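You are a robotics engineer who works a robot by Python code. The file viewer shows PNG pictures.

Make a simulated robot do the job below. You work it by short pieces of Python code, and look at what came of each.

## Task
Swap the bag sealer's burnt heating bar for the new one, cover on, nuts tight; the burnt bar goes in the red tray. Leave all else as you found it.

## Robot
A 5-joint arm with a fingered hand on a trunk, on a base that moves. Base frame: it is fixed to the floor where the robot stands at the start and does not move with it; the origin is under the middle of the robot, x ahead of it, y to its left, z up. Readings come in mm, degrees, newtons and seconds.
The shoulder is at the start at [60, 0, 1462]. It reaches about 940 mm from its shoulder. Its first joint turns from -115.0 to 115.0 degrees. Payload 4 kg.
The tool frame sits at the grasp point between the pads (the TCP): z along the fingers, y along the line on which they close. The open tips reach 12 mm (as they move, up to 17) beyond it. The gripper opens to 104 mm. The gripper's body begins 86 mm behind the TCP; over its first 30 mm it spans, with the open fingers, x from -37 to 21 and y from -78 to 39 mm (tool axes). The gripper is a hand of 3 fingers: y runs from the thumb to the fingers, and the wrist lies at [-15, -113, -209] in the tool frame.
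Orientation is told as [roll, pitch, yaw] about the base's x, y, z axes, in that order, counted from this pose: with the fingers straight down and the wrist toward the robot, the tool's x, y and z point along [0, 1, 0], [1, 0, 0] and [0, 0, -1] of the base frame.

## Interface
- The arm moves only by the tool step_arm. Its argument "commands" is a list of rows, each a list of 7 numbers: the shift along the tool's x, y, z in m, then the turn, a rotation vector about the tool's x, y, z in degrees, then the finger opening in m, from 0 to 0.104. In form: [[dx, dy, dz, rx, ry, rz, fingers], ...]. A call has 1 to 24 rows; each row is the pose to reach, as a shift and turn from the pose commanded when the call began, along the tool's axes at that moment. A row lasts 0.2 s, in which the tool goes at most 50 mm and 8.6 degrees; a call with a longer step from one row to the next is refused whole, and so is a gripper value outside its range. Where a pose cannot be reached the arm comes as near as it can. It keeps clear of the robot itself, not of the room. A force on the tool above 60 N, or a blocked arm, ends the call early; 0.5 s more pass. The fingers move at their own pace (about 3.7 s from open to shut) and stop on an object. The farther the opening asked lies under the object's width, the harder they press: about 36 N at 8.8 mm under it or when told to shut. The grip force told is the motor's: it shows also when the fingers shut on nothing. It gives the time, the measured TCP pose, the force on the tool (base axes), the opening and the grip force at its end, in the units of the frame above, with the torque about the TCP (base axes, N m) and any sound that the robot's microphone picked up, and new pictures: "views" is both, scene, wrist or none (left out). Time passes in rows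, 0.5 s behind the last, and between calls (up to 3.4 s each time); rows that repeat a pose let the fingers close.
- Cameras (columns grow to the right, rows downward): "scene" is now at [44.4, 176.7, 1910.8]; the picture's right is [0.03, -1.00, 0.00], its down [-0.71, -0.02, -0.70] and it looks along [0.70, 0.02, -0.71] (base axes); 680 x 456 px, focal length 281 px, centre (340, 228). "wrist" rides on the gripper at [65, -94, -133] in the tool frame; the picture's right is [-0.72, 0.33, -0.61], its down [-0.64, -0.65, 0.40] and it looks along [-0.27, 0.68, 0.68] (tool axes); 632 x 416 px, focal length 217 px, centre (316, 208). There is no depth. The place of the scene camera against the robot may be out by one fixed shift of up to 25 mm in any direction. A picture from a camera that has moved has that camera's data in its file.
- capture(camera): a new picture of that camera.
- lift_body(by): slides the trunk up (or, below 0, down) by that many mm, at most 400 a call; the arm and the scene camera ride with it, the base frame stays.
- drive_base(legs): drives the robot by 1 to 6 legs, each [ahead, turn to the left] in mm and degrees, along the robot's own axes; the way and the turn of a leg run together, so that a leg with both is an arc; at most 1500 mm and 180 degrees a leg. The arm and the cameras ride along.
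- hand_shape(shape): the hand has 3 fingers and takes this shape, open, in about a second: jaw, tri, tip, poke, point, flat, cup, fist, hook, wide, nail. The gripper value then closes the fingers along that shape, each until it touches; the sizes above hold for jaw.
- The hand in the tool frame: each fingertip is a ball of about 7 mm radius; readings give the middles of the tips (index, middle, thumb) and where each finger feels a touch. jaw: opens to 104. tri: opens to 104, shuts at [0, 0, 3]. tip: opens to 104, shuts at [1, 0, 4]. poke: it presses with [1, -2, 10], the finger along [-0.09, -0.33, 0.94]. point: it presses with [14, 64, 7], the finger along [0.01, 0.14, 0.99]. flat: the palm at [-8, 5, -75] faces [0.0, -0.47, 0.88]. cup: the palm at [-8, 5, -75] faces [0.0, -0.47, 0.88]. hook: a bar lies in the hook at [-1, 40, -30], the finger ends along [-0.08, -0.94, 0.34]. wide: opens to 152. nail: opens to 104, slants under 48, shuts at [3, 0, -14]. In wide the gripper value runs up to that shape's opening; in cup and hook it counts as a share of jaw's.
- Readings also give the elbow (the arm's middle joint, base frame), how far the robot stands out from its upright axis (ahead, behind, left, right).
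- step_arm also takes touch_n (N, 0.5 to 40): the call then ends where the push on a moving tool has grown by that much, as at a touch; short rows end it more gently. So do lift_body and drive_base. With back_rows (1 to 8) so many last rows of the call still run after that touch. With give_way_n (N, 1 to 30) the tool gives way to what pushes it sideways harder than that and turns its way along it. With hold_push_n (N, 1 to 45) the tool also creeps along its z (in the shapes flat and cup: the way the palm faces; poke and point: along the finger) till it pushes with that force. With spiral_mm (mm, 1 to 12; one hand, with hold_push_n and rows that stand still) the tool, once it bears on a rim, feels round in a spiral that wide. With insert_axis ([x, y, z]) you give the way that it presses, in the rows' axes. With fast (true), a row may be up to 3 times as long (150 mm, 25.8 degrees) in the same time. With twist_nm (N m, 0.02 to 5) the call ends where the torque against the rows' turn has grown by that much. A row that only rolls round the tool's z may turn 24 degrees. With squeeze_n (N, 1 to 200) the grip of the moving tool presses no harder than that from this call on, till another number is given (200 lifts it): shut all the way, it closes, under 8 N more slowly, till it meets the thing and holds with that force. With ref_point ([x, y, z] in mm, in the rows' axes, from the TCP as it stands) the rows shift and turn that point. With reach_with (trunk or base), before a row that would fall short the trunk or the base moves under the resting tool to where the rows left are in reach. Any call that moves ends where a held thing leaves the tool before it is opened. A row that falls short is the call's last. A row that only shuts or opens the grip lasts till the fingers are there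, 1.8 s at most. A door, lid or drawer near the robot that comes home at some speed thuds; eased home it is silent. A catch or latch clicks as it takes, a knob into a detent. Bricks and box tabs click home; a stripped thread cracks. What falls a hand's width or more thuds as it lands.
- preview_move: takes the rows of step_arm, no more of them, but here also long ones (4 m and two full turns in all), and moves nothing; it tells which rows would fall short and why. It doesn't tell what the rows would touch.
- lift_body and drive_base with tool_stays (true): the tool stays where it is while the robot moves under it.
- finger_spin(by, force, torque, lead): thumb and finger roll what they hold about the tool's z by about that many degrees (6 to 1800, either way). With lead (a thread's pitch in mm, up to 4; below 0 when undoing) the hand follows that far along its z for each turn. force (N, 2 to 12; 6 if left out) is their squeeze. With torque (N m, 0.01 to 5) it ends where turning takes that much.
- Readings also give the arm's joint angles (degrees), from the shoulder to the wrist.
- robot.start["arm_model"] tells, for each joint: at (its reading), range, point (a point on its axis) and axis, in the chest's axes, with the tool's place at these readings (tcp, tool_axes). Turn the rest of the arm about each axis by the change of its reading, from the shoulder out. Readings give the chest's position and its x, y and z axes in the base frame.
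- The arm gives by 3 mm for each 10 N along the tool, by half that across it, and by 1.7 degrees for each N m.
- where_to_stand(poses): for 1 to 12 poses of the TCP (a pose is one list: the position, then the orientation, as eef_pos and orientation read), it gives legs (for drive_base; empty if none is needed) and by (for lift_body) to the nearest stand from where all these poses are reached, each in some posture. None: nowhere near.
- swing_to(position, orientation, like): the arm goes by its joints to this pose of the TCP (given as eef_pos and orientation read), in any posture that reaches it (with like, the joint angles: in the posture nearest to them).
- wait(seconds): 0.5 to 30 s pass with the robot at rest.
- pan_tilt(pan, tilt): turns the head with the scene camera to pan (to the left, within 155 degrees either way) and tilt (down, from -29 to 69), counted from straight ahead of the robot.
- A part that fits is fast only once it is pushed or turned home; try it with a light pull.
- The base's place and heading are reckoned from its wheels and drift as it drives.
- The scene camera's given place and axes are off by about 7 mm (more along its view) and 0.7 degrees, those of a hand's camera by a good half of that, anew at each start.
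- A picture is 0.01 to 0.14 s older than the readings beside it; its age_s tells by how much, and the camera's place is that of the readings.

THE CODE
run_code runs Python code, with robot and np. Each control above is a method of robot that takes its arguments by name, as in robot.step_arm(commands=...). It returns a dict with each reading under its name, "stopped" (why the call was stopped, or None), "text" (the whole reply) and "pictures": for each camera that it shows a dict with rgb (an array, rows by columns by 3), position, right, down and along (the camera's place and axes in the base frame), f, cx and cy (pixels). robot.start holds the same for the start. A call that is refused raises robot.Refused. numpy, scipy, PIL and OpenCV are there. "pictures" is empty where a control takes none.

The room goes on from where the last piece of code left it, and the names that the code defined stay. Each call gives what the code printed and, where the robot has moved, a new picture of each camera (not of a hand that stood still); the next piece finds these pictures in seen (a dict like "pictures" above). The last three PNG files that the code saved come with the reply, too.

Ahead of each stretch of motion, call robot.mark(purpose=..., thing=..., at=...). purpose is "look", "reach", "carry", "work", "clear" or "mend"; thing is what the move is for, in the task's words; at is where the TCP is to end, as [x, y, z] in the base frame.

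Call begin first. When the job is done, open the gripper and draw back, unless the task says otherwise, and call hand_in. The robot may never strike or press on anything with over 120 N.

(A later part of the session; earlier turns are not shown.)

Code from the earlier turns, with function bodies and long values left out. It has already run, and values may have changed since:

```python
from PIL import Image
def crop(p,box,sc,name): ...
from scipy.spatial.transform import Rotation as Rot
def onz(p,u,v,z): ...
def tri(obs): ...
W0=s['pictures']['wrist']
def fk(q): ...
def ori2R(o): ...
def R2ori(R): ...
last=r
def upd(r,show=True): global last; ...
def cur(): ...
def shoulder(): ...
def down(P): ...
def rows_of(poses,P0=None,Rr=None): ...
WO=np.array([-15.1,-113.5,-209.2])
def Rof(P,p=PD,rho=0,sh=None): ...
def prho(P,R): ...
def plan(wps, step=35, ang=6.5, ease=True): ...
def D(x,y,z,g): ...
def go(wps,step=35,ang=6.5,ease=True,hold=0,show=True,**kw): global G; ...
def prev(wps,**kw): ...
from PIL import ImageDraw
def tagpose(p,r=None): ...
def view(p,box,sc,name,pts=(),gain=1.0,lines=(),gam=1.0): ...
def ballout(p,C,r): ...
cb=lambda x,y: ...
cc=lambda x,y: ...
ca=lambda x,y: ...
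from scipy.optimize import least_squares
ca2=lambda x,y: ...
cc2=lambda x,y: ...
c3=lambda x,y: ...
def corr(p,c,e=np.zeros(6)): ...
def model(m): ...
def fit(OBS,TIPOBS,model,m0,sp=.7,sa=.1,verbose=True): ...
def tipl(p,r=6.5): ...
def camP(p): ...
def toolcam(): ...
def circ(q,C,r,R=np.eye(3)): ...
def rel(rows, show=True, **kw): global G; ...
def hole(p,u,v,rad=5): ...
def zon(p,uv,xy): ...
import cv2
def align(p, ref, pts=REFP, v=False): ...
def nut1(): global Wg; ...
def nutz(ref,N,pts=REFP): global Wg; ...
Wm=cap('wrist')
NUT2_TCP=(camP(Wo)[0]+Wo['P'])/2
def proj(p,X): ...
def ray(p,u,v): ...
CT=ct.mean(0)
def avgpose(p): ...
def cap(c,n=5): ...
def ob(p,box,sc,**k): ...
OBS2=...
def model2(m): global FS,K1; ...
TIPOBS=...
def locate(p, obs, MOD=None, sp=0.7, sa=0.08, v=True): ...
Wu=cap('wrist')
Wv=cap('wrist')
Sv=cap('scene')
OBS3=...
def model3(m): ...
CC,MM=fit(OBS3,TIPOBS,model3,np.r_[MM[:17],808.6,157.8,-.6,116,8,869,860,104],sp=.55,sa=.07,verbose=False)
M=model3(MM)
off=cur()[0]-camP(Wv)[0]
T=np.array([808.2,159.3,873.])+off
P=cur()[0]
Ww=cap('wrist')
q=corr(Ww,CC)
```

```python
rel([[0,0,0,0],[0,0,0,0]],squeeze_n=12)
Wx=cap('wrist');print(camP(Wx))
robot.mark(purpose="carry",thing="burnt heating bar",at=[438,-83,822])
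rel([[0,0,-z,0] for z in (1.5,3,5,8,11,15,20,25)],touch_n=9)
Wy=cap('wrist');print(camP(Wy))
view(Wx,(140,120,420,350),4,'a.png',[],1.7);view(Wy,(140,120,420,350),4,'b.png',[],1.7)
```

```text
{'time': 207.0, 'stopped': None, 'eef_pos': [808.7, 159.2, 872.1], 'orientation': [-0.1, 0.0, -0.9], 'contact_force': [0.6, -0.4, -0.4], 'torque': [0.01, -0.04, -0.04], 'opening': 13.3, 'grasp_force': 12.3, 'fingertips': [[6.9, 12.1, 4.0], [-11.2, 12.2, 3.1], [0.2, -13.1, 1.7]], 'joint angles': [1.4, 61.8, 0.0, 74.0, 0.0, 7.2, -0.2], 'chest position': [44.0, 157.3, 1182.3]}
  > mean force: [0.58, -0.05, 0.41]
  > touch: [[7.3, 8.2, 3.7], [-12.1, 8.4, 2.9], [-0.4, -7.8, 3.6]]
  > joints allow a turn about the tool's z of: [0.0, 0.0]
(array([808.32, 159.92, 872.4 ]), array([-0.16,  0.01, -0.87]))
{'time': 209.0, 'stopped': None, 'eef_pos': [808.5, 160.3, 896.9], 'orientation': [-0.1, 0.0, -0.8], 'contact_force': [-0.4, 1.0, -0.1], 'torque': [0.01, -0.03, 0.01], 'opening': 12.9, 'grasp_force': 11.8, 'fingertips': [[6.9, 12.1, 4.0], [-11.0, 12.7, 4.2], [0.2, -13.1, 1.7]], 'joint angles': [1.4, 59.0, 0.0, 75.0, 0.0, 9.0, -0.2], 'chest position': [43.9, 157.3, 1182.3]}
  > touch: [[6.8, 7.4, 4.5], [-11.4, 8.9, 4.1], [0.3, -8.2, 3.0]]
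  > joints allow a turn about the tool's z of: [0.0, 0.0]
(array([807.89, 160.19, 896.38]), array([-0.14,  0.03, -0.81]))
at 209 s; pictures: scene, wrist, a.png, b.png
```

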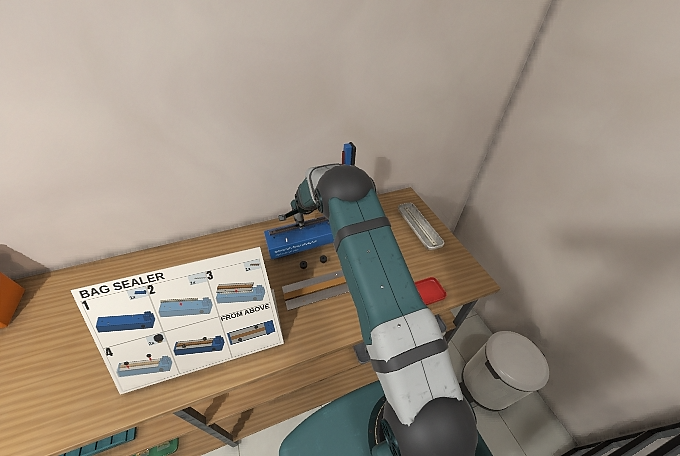

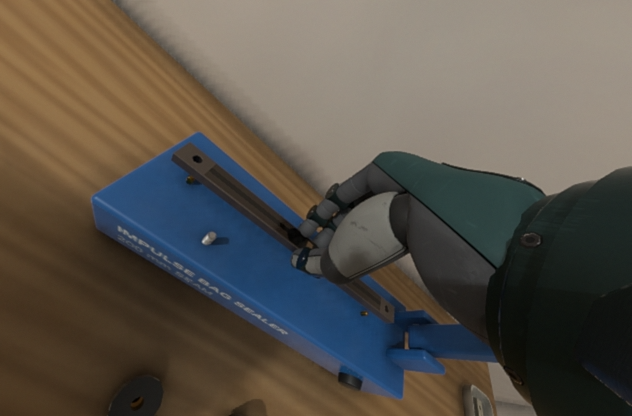

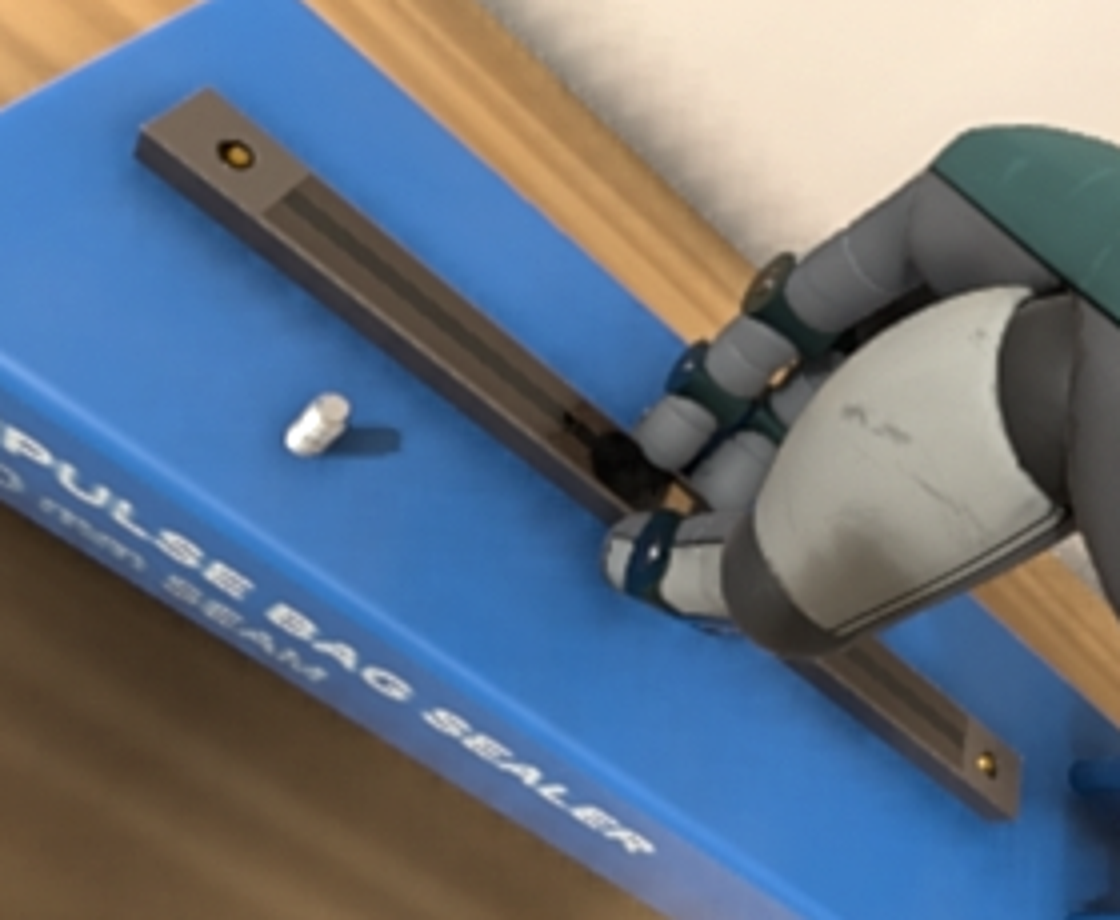

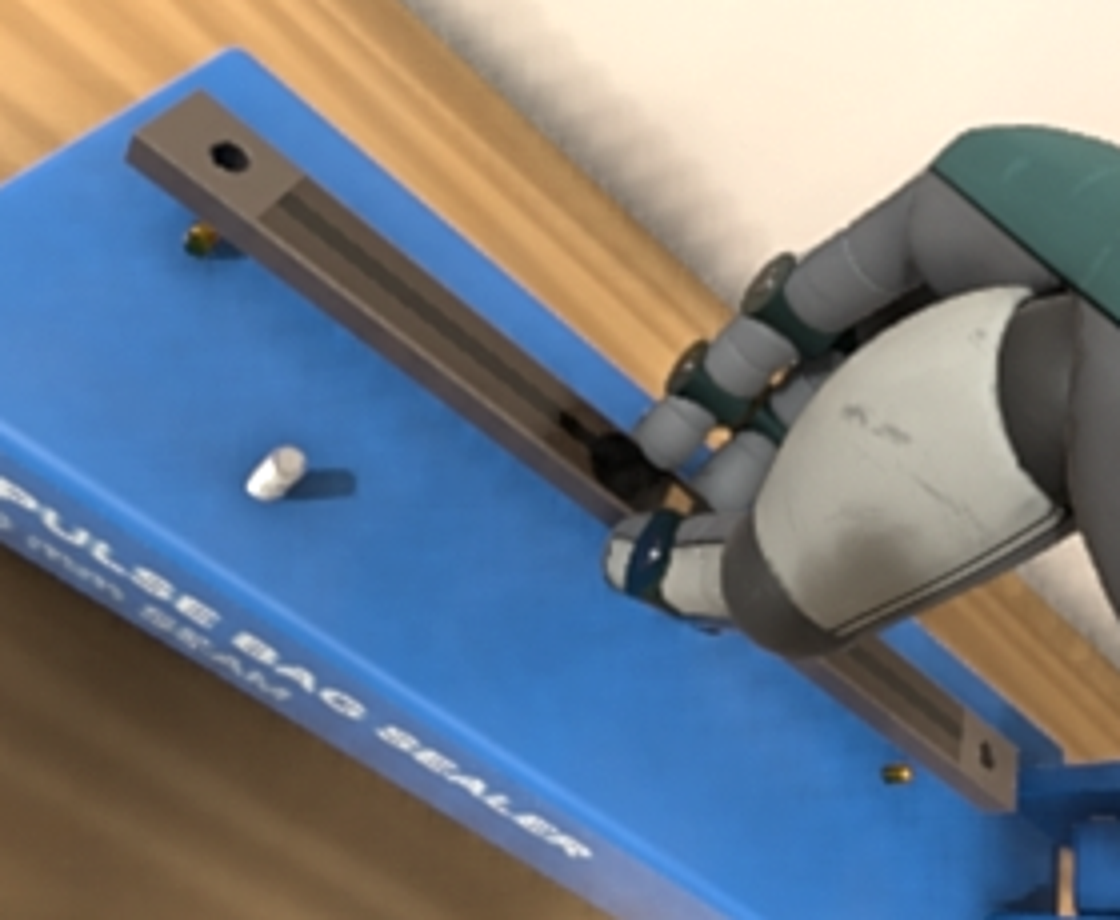

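```python
from scipy.optimize import brentq
TR=np.array([438,-81,850.])
def xyaw(P,p,rho):
    x=Rof(P,p,rho)[:,0];return np.degrees(np.arctan2(-x[0],x[1]))
rho=brentq(lambda a:xyaw(TR,89,a)+2,-60,60);print(rho,Rof(TR,89,rho))
w=[[770,156,915,55,0,0],[600,45,915,74,rho*.42,0],[450,-72,875,88,rho*.96,0],[*TR,89,rho,0]]
t=robot.preview_move(commands=rows_of(plan(w,step=30)))['text'];print(t)
if t.startswith('every'):
    go(w,step=30)
    Wz=cap('wrist');Sz=cap('scene');view(Wz,(100,60,500,416),3,'a.png',[],1.4)
```

```text
-32.665705954161545 [[ 0.03  0.81 -0.59]
 [ 1.   -0.03  0.01]
 [-0.01 -0.59 -0.81]]
every row is in reach
fingertips at the last pose, as now bent (base frame): [[446.0, -75.0, 841.0], [446.0, -93.0, 841.0], [427.0, -81.0, 858.0]]
{'time': 213.4, 'stopped': None, 'eef_pos': [436.8, -81.2, 851.3], 'orientation': [-0.7, 36.3, -2.0], 'contact_force': [0.8, 0.3, -0.4], 'torque': [-0.02, 0.0, 0.0], 'opening': 11.8, 'grasp_force': 12.5, 'fingertips': [[5.7, 12.3, 4.2], [-10.2, 11.6, 2.5], [0.3, -13.6, 3.2]], 'joint angles': [35.1, 45.1, 0.0, 111.1, 0.0, 22.9, -33.0], 'chest position': [44.0, 157.0, 1182.4]}
  > touch: [[5.7, 8.3, 3.5], [-10.2, 7.2, 4.3], [0.9, -8.6, 4.0]]
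  > joints allow a turn about the tool's z of: [0.0, 0.0]
at 213 s; pictures: scene, wrist, a.png
```

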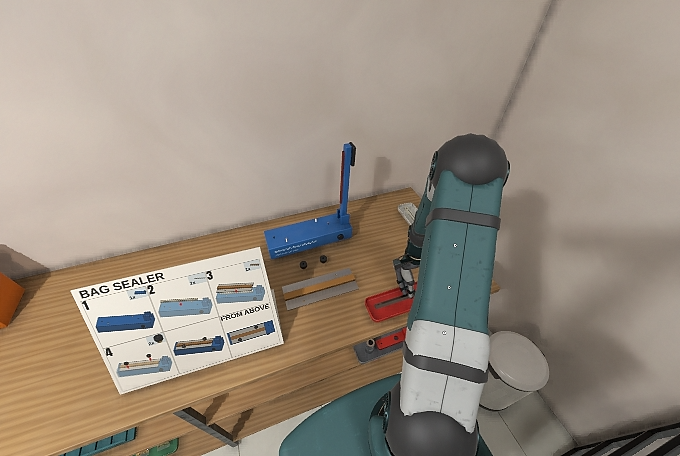

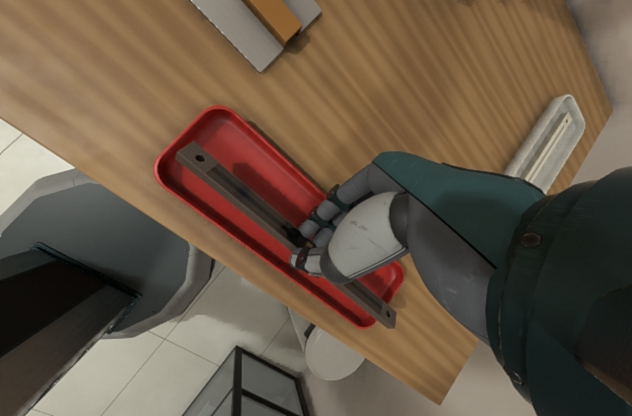

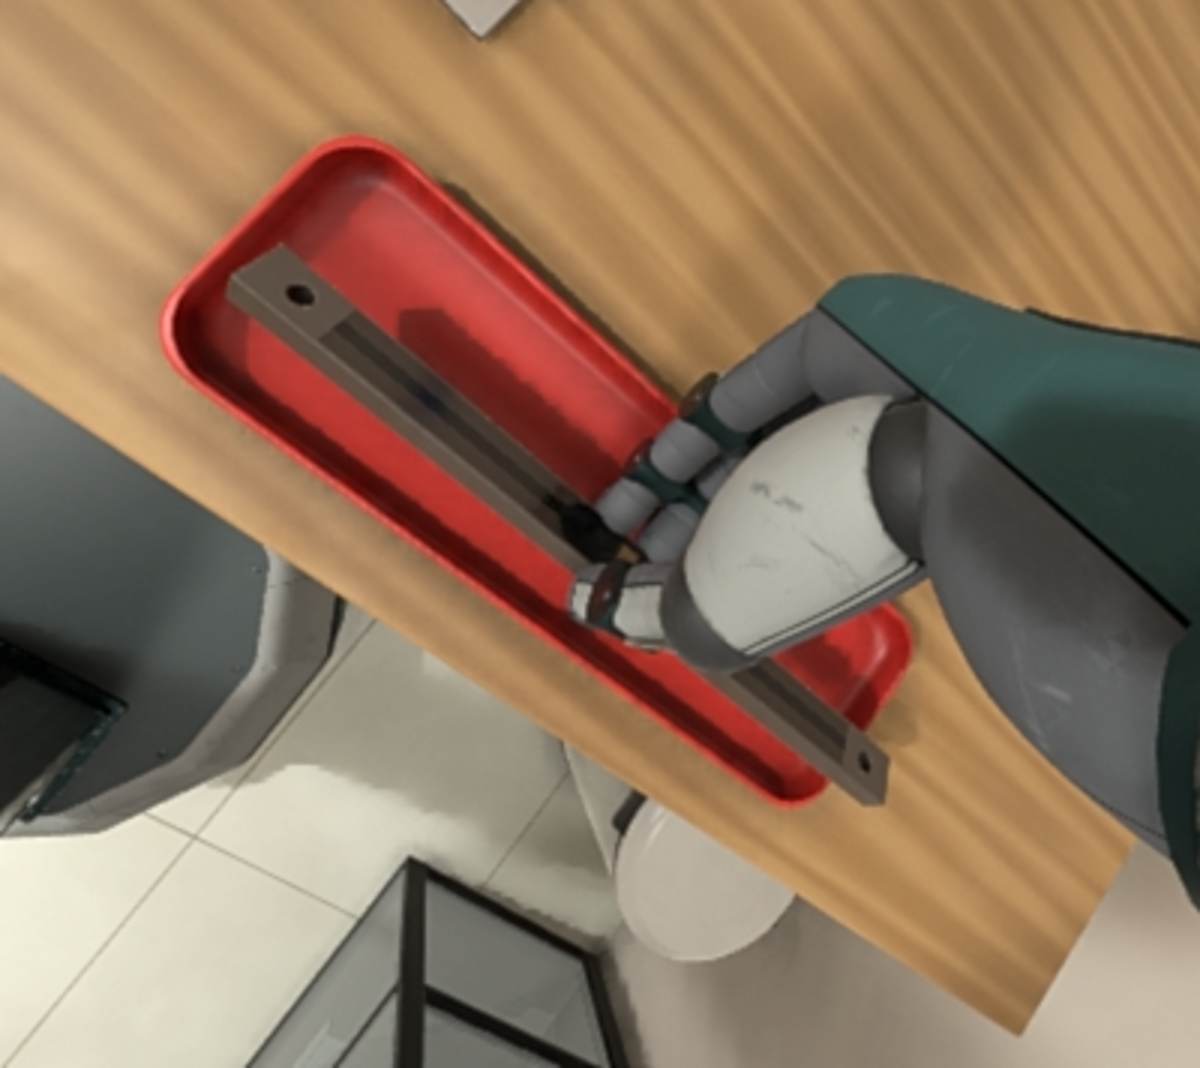

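```python
def ortho(p,z,xr,yr,sc,name,pts=(),gain=1.4,raw=False):
    q=corr(p,CC) if p['cx']==316 and not raw else p
    xs=np.arange(xr[1],xr[0],-1/sc);ys=np.arange(yr[1],yr[0],-1/sc);X,Y=np.meshgrid(xs,ys,indexing='ij')
    uv=proj(q,np.c_[X.ravel(),Y.ravel(),np.full(X.size,z)]).reshape(*X.shape,2).astype(np.float32)-.5
    a=cv2.remap(p['rgb'],uv[...,0],uv[...,1],cv2.INTER_CUBIC);im=Image.fromarray(np.clip(a*gain,0,255).astype(np.uint8));d=ImageDraw.Draw(im)
    for x in range(int(np.ceil(xr[0]/20))*20,xr[1],20): d.line([0,(xr[1]-x)*sc,10,(xr[1]-x)*sc],fill='cyan');d.text((12,(xr[1]-x)*sc-5),str(x),fill='cyan')
    for y in range(int(np.ceil(yr[0]/20))*20,yr[1],20): d.line([(yr[1]-y)*sc,0,(yr[1]-y)*sc,10],fill='cyan');d.text(((yr[1]-y)*sc-10,12),str(y),fill='cyan')
    for P in pts: x,y=(yr[1]-P[1])*sc,(xr[1]-P[0])*sc;d.line([x-6,y,x+6,y],fill=(0,255,0));d.line([x,y-6,x,y+6],fill=(0,255,0))
    im.save(name)
P,R=cur();ends=[P+R@[a,0,6] for a in(114,-117)];print(ends)
ortho(Wz,815,(370,510),(-250,90),3.5,'a.png',ends)
view(Wz,(495,85,600,200),9,'b.png',gain=1.4)
ortho(Wz,811,(560,880),(-380,-250),3.5,'c.png')
```

```text
[array([436.4 ,  32.8 , 845.34]), array([ 430.01, -198.1 ,  847.62])]
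at 213 s; pictures: a.png, b.png, c.png
```

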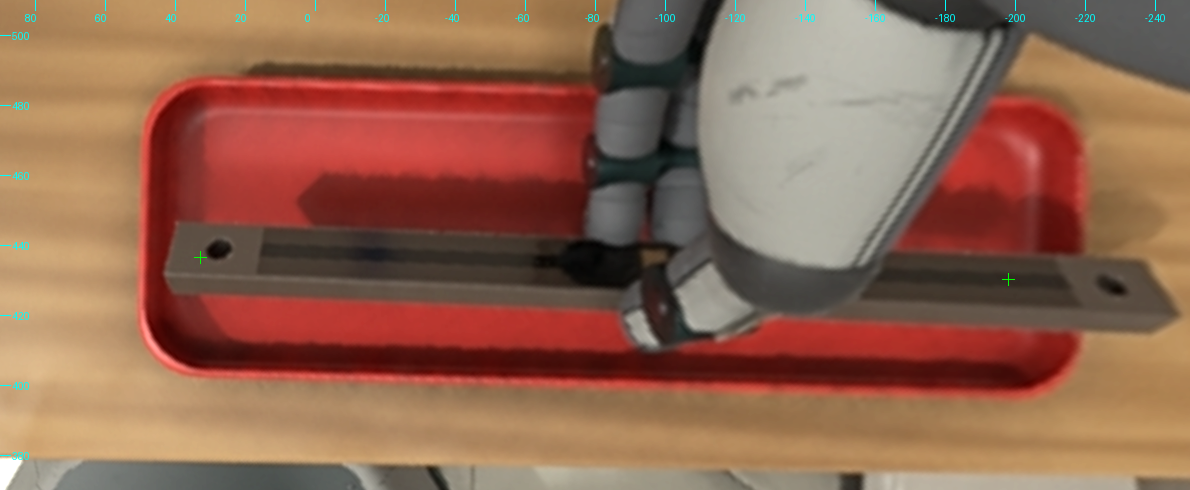

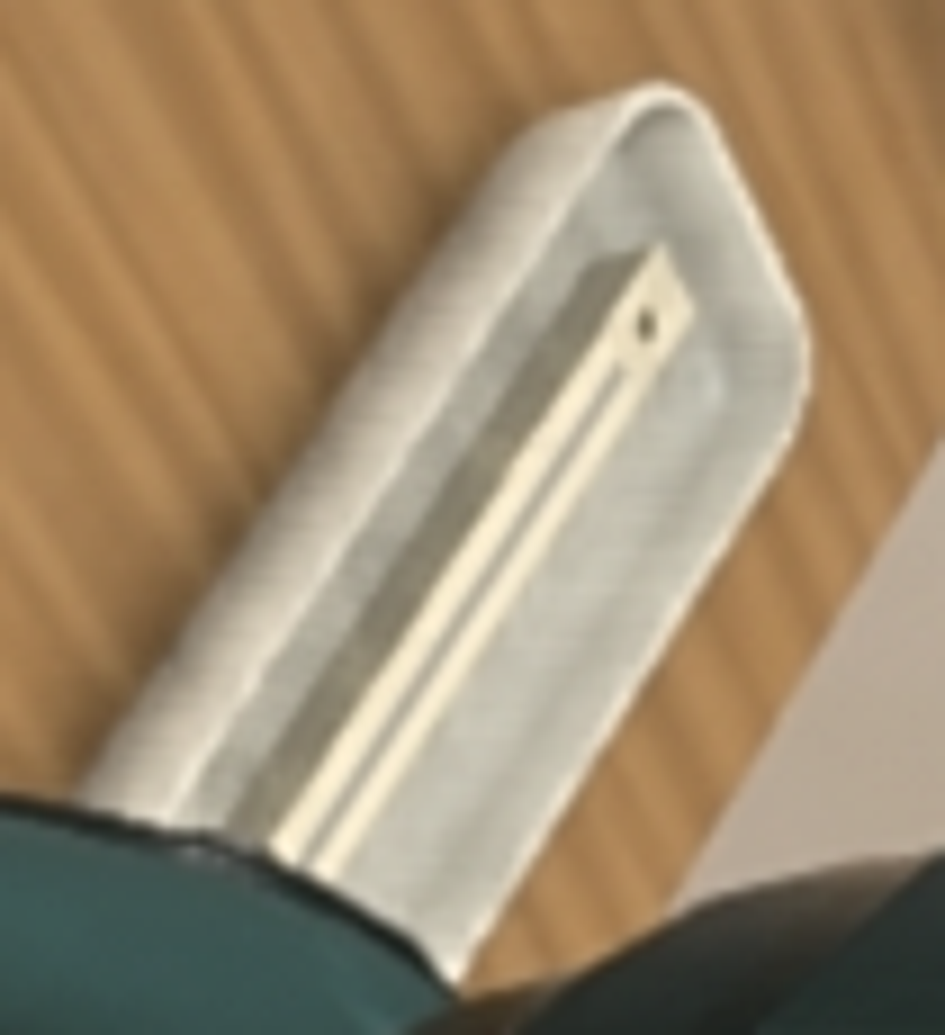

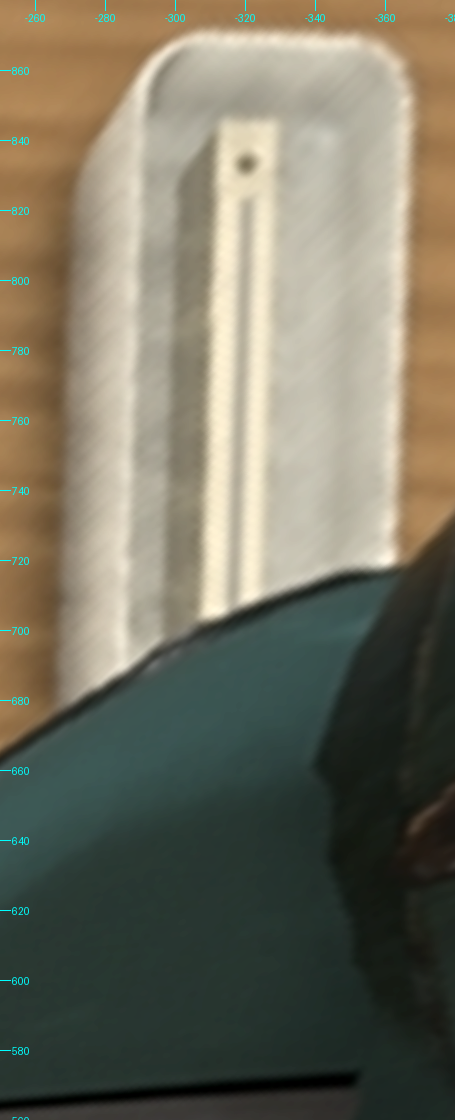

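```python
go([[444,-83.3,828,89.5,rho-.4,0]],step=10,show=False)
P=cur()[0]
go([[P[0],P[1],816,89.5,rho-.4,0]],step=1.5,ease=False,touch_n=1.8)
P=cur()[0]
robot.mark(purpose="clear",thing="burnt heating bar",at=[450,-84,860])
go([[P[0],P[1],P[2]+3.5,89.5,rho-.4,25]],step=1.8,ease=False,hold=2)
Wz2=cap('wrist');view(Wz2,(100,60,500,416),3,'a.png',[],1.4)
```

```text
{'time': 215.8, 'stopped': "stopped in row 3: the force on the tool changed by as much as was asked; the commanded pose now lies on the row's line, as far along as the tool got", 'eef_pos': [446.8, -83.3, 830.2], 'orientation': [-0.8, 36.1, -2.1], 'contact_force': [-0.5, 0.6, 3.9], 'torque': [-0.04, -0.15, -0.04], 'opening': 10.5, 'grasp_force': 11.7, 'fingertips': [[6.8, 10.9, 4.0], [-10.4, 12.5, 3.6], [-1.3, -14.3, 3.0]], 'joint angles': [34.7, 48.6, 0.0, 108.4, 0.0, 22.0, -32.7], 'chest position': [43.5, 155.9, 1183.1]}
  > touch: [[5.9, 6.9, 3.0], [-11.1, 39.0, -11.7], [-1.0, -9.1, 5.2]]
  > joints allow a turn about the tool's z of: [0.0, 0.0]
  > stopped in row 3: the force on the tool changed by as much as was asked; the commanded pose now lies on the row's line, as far along as the tool got
{'time': 217.0, 'stopped': None, 'eef_pos': [444.6, -82.7, 834.7], 'orientation': [0.0, 36.9, -1.2], 'contact_force': [-1.5, 0.3, 4.0], 'torque': [-0.05, -0.15, -0.01], 'opening': 23.9, 'grasp_force': 0.0, 'fingertips': [[6.2, 19.0, 3.5], [-11.2, 18.4, 3.3], [0.6, -20.3, 3.5]], 'joint angles': [34.7, 48.5, 0.0, 107.7, 0.0, 23.8, -33.1], 'chest position': [43.4, 155.9, 1183.2]}
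  > mean force: [-1.34, 0.39, 2.55]
  > touch: [-, [-11.1, 44.4, -12.5], -]
  > joints allow a turn about the tool's z of: [0.0, 0.0]
at 217 s; pictures: scene, wrist, a.png
```

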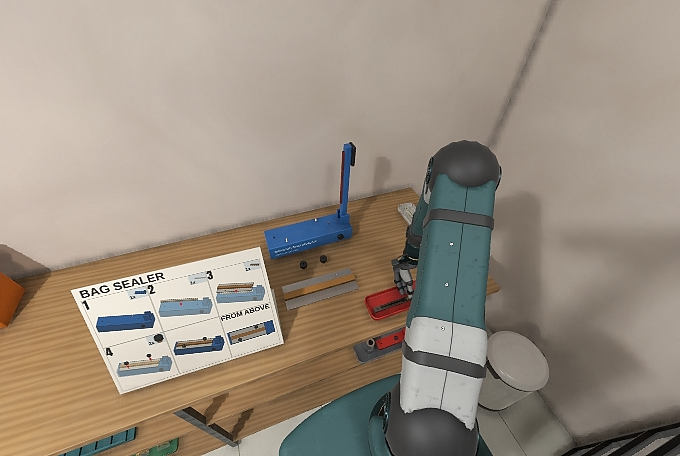

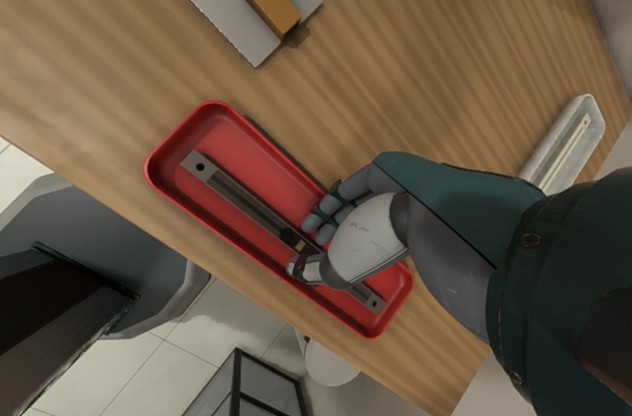

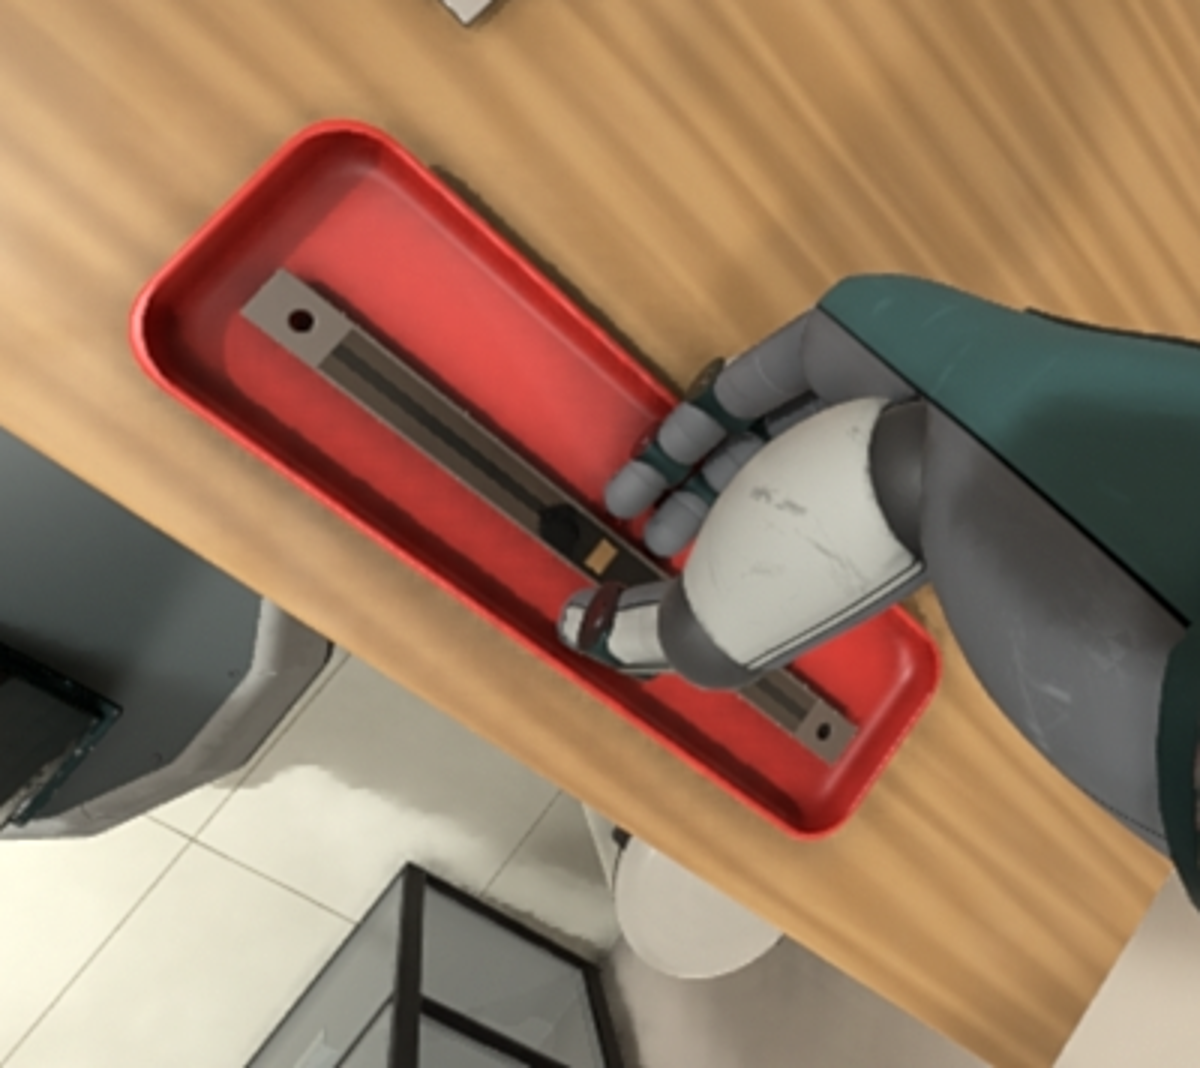

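```python
qz=corr(Wz,CC);qm=corr(Wm,CC)
print('far hole',tri([(qz,495+646/9,85+324/9),(qm,425+482/12,350+440/12)]),tri([(qz,495+646/9,85+324/9),(qm,425+482/12,350+440/12),(Sv,385+191/9,190+164/9)]))
print('far L corner',tri([(qz,495+664/9,85+243/9),(qm,425+437/12,350+322/12)]))
print('rim corner',tri([(qz,495+655/9,85+90/9),(qm,425+382/12,350+180/12)]))
for z in(812,813,814): print(z,onz(qz,495+646/9,85+324/9,z),onz(qz,495+308/9,85+868/9,z))
B=np.array([720,-312.5,815.]);bdir=np.array([np.cos(np.radians(-1.5)),np.sin(np.radians(-1.5)),0])
def ang(P,p,rho):
    R=Rof(P,p,rho);y=R[:,1]
    return np.degrees([np.arcsin(R[2,0]),np.arcsin(-y[2]),np.arcsin(y@bdir)])
for th in(30,35,40,45,50):
  for ph in(0,4):
    so=least_squares(lambda v:ang(B,*v)[:2]-[th,ph],[40,40]);R=Rof(B,*so.x);W=B+R@WO
    print(th,ph,so.x,ang(B,*so.x),np.linalg.norm(W-shoulder()),W,'cam',B+R@CT)
```

```text
far hole (array([ 825.06, -313.47,  814.41]), array([0.96, 0.96])) (array([ 823.05, -311.71,  814.02]), array([2.36, 1.59, 3.22]))
far L corner (array([ 836.8 , -306.32,  814.54]), array([1.38, 1.38]))
rim corner (array([ 848.05, -283.99,  818.19]), array([0.43, 0.43]))
812 [ 831.46 -318.6   812.  ] [ 705.79 -316.23  812.  ]
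813 [ 829.57 -317.14  813.  ] [ 704.5  -314.78  813.  ]
814 [ 827.68 -315.68  814.  ] [ 703.22 -313.33  814.  ]
30 0 [43.76 43.81] [30.   -0.   18.08] 644.2138470499071 [ 574.83 -237.29  988.62] cam [ 682.53 -225.23  961.58]
30 4 [47.   47.15] [30.   4.  15.6] 650.1848497880809 [ 580.95 -243.25  995.95] cam [ 688.63 -233.9   967.79]
35 0 [40.86 49.32] [35.    0.   14.27] 637.2643147032002 [ 565.83 -231.06  977.71] cam [ 675.99 -225.75  960.06]
35 4 [43.93 52.8 ] [35.    4.   11.85] 641.9701633146533 [ 571.17 -236.19  985.  ] cam [ 681.26 -234.21  966.25]
40 0 [37.72 54.35] [40.   -0.   11.02] 631.2445392787348 [ 557.2  -224.71  965.55] cam [ 668.6  -225.47  957.44]
40 4 [40.64 57.89] [40.    4.    8.73] 634.7726703877199 [ 561.85 -229.06  972.8 ] cam [ 673.08 -233.62  963.6 ]
45 0 [34.38 58.96] [45.   -0.    8.26] 626.4656413057025 [ 549.13 -218.47  952.25] cam [ 660.65 -224.54  953.73]
45 4 [37.15 62.52] [45.    4.    6.15] 628.9040743682938 [ 553.15 -222.1   959.45] cam [ 664.38 -232.32  959.86]
50 0 [30.89 63.21] [50.   -0.    5.95] 623.1716642877839 [ 541.74 -212.53  937.9 ] cam [ 652.38 -223.14  948.97]
50 4 [33.53 66.77] [50.    4.    4.04] 624.6053465415046 [ 545.19 -215.5   945.03] cam [ 655.42 -230.52  955.05]
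at 217 s; pictures: none, as the robot has not moved
```

```python
B=np.array([720,-312.4,815.5]);bdir=np.array([np.cos(np.radians(-1.1)),np.sin(np.radians(-1.1)),0])
pb,rb=least_squares(lambda v:ang(B,*v)[:2]-[37,1.5],[40,40]).x;print(pb,rb,ang(B,pb,rb))
w=[[446,-84,865,88,rho+2,30],[590,-205,890,64,12,55],[720,-312.4,848,pb,rb,85]]
t=robot.preview_move(commands=rows_of(plan(w,step=35,ang=7)))['text'];print(t,len(plan(w,step=35,ang=7)))
if t.startswith('every'):
    robot.mark(purpose="reach",thing="new heating bar",at=list(B))
    r=go(w,step=35,ang=7)
    if not r['stopped']:
        upd(robot.hand_shape(shape='tip'));G=104.
    WA=cap('wrist');SA=cap('scene');view(WA,(100,60,500,416),3,'a.png',[],1.3);ortho(WA,814,(570,870),(-380,-250),4,'b.png',gain=1.2)
```

```text
40.78719084403493 52.64126547190712 [37.    1.5  11.68]
every row is in reach
fingertips at the last pose, as now bent (base frame): [[733.0, -329.0, 845.0], [718.0, -331.0, 835.0], [720.0, -292.0, 843.0]] 20
{'time': 221.6, 'stopped': None, 'eef_pos': [721.7, -312.5, 844.4], 'orientation': [36.8, 1.7, -79.2], 'contact_force': [0.0, 0.3, 0.0], 'torque': [-0.03, -0.04, 0.02], 'opening': 84.9, 'grasp_force': 0.1, 'fingertips': [[5.9, 49.4, 4.4], [-11.0, 49.3, 3.8], [-0.4, -50.9, 3.1]], 'joint angles': [40.3, 73.7, 0.0, 63.6, 0.0, -6.3, 52.5], 'chest position': [44.0, 157.2, 1183.1]}
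  > joints allow a turn about the tool's z of: [0.0, 0.0]
{'time': 222.5, 'stopped': None, 'eef_pos': [721.8, -312.6, 844.5], 'orientation': [36.8, 1.6, -79.2], 'contact_force': [0.5, -0.1, 0.3], 'torque': [-0.02, -0.02, -0.01], 'opening': 98.0, 'grasp_force': 0.1, 'fingertips': [[0.9, 58.2, 3.3], [-9.9, -2.8, -43.7], [-0.4, -58.6, 1.3]], 'joint angles': [40.3, 73.7, 0.0, 63.7, 0.0, -6.4, 52.5], 'chest position': [44.1, 157.1, 1183.1]}
at 223 s; pictures: scene, wrist, a.png, b.png
```

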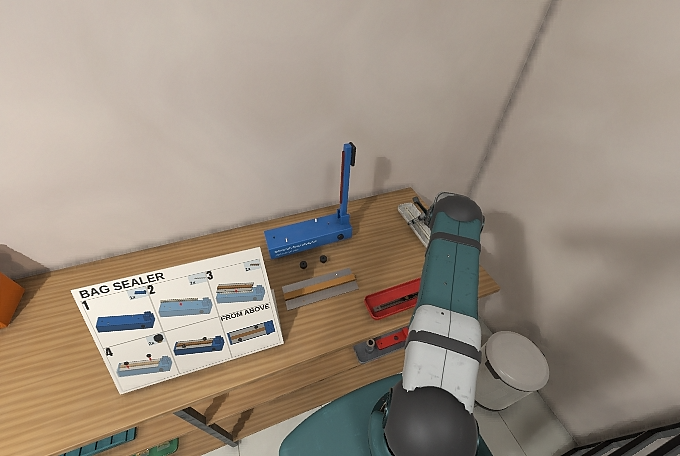

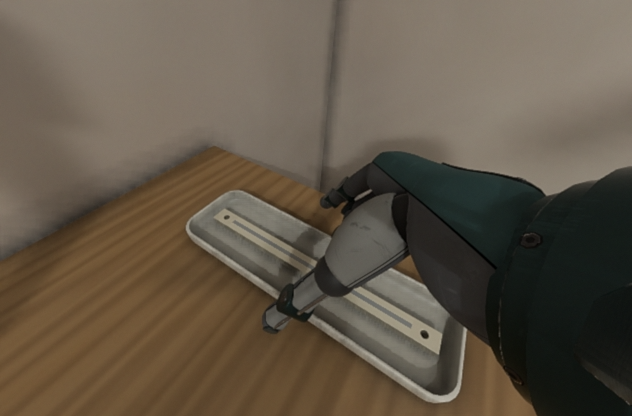

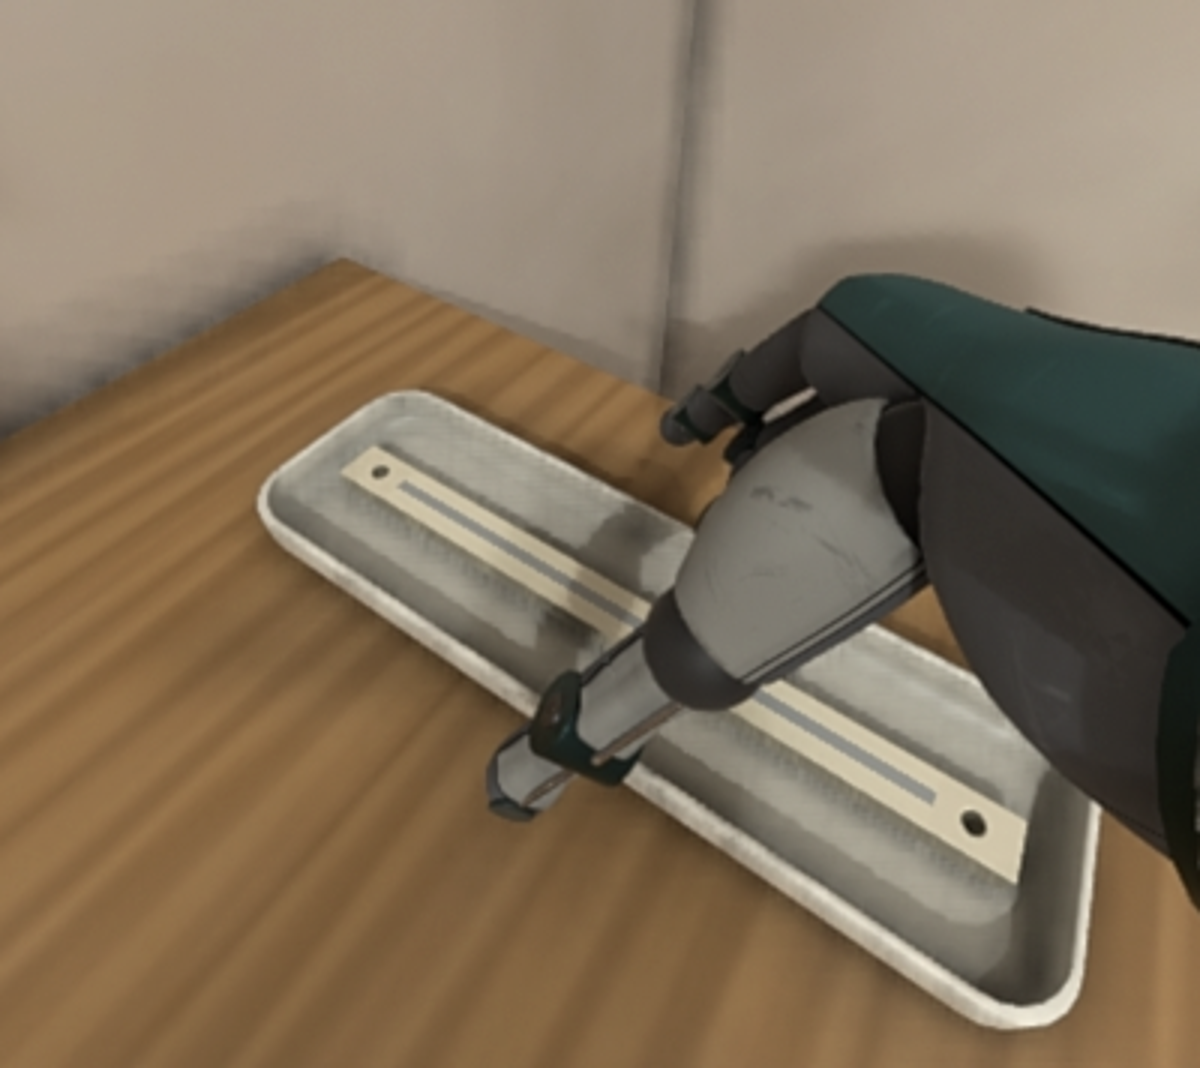

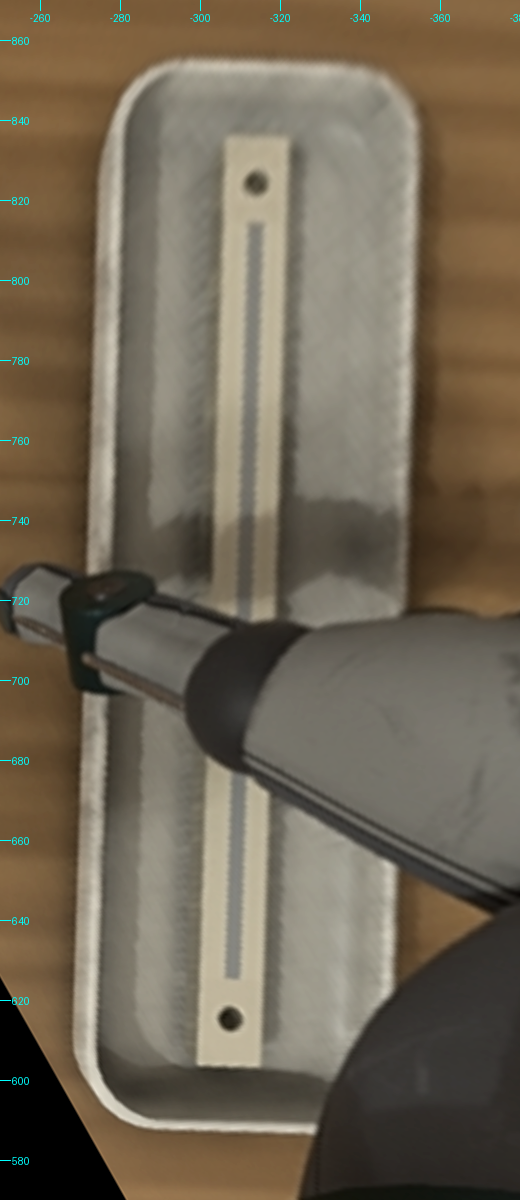

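```python
off=cur()[0]-camP(WA)[0];print(off)
T=np.array([718,-311.8,815.8])+off
go([[T[0]+1,T[1],838,pb,rb,26],[T[0],T[1],828,pb,rb,26]],step=1.4,ease=False,show=False)
print(last['opening'],last['eef_pos'])
WB=cap('wrist');q=corr(WB,CC)
def barmid(p,z,c0,dirv):
    q=corr(p,CC);H=[]
    for sgn in(1,-1):
        u=proj(q,np.array([*c0,z])+sgn*104*dirv);u=hole(p,*u,rad=5.5);u=hole(p,*u,rad=4.5 if sgn>0 else 5.5);H.append(onz(q,*u,z))
    return np.array(H)
H=barmid(WB,814.3,[719.9,-310.6],np.array([1,-.031,0]));print(H,H.mean(0),np.linalg.norm(H[0]-H[1]))
Pc,oc=camP(WB);print(Pc,[Pc+ori2R(oc)@t for t in WB['tips']])
view(WB,(200,160,470,390),4,'a.png',[proj(q,h) for h in H],1.4)
```

```text
[ 0.16 -0.28 -0.37]
25.2 [718.3, -310.0, 828.2]
[[ 824.75 -313.06  814.3 ]
 [ 616.93 -306.41  814.3 ]] [ 720.84 -309.74  814.3 ] 207.92966773551115
[ 718.68 -310.99  827.72] [array([ 724.93, -330.38,  823.85]), array([ 683.7 , -314.66,  859.91]), array([ 716.57, -289.86,  825.9 ])]
at 226 s; pictures: scene, wrist, a.png
```

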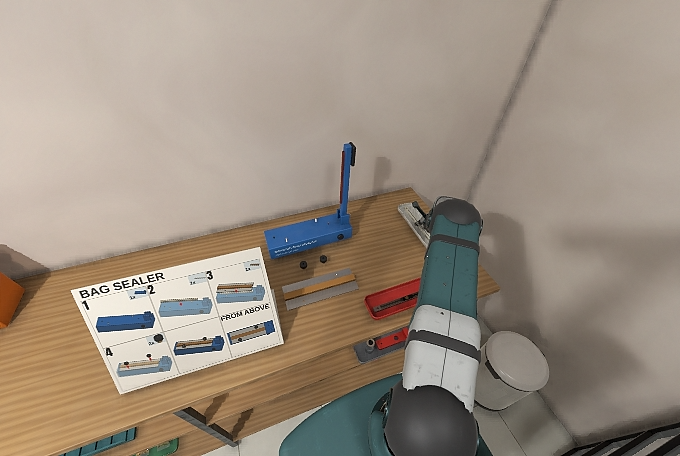

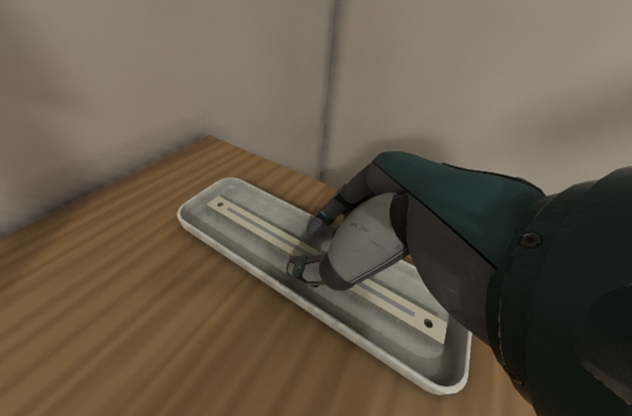

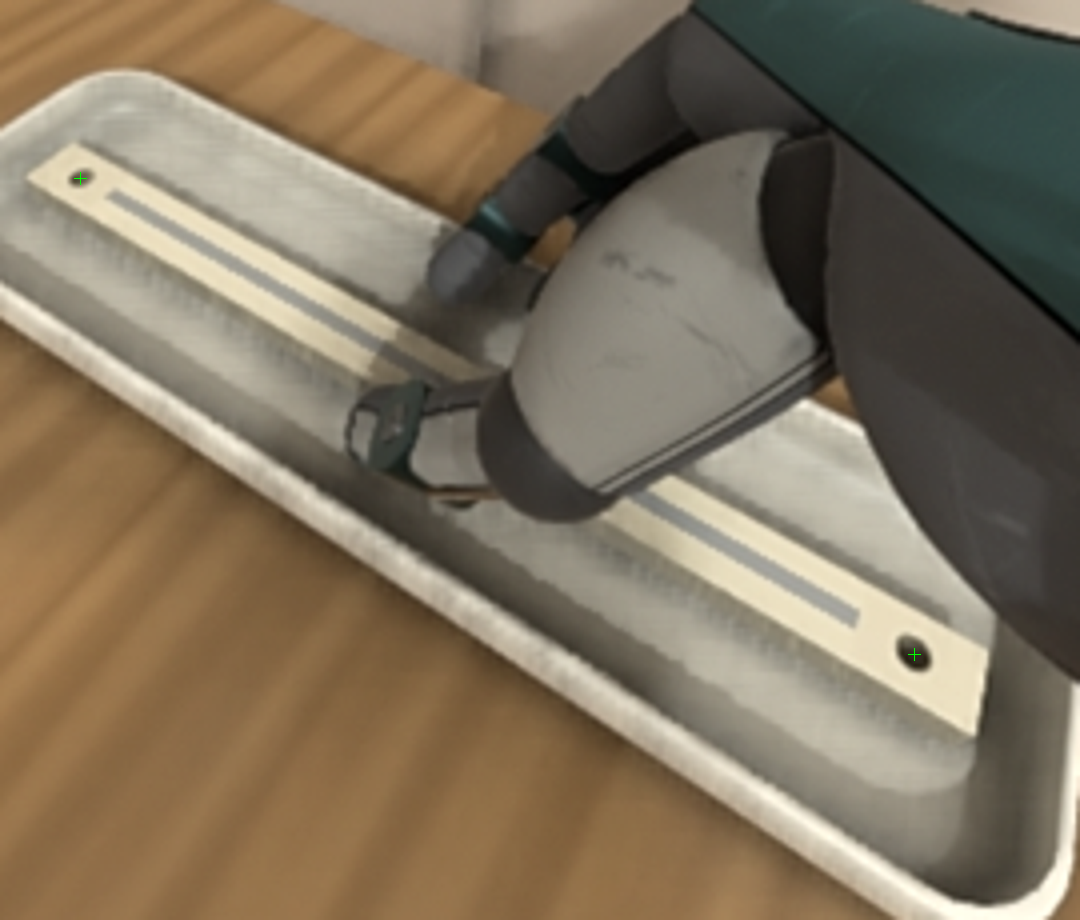

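```python
P=cur()[0]
pb,rb=least_squares(lambda v:ang(B,*v)[:2]-[37,0],[40,40]).x
go([[P[0],P[1],P[2]-8,pb,rb,26],[P[0],P[1],P[2]-16,pb,rb,26]],step=1.4,ease=False,touch_n=1.6)
WC=cap('wrist');Pc,oc=camP(WC);print(Pc,[Pc+ori2R(oc)@t for t in WC['tips']])
H=barmid(WC,814.3,[719.9,-310.6],np.array([1,-.031,0]));print(H,H.mean(0),np.linalg.norm(H[0]-H[1]))
view(WC,(180,160,470,390),4,'a.png',[],1.4)
```

```text
{'time': 228.6, 'stopped': "stopped in row 11: the force on the tool changed by as much as was asked; the commanded pose now lies on the row's line, as far along as the tool got", 'eef_pos': [717.9, -311.0, 816.8], 'orientation': [36.9, 0.2, -78.8], 'contact_force': [1.0, -0.1, 0.5], 'torque': [0.02, -0.01, -0.03], 'opening': 25.2, 'grasp_force': 0.1, 'fingertips': [[0.1, 20.3, 4.2], [-8.9, -3.7, -46.7], [0.0, -21.1, 3.0]], 'joint angles': [40.5, 77.3, 0.0, 62.4, 0.0, -9.9, 51.6], 'chest position': [44.0, 157.1, 1183.1]}
  > touch: [[-4.6, 21.1, 10.7], -, [-5.0, -23.0, 10.6]]
  > joints allow a turn about the tool's z of: [0.0, 0.0]
  > stopped in row 11: the force on the tool changed by as much as was asked; the commanded pose now lies on the row's line, as far along as the tool got
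[ 718.43 -311.67  816.86] [array([ 724.92, -331.07,  813.49]), array([ 683.22, -314.99,  848.85]), array([ 716.1 , -290.61,  814.55])]
[[ 824.79 -313.98  814.3 ]
 [ 615.79 -307.55  814.3 ]] [ 720.29 -310.76  814.3 ] 209.10749287852823
at 229 s; pictures: scene, wrist, a.png
```

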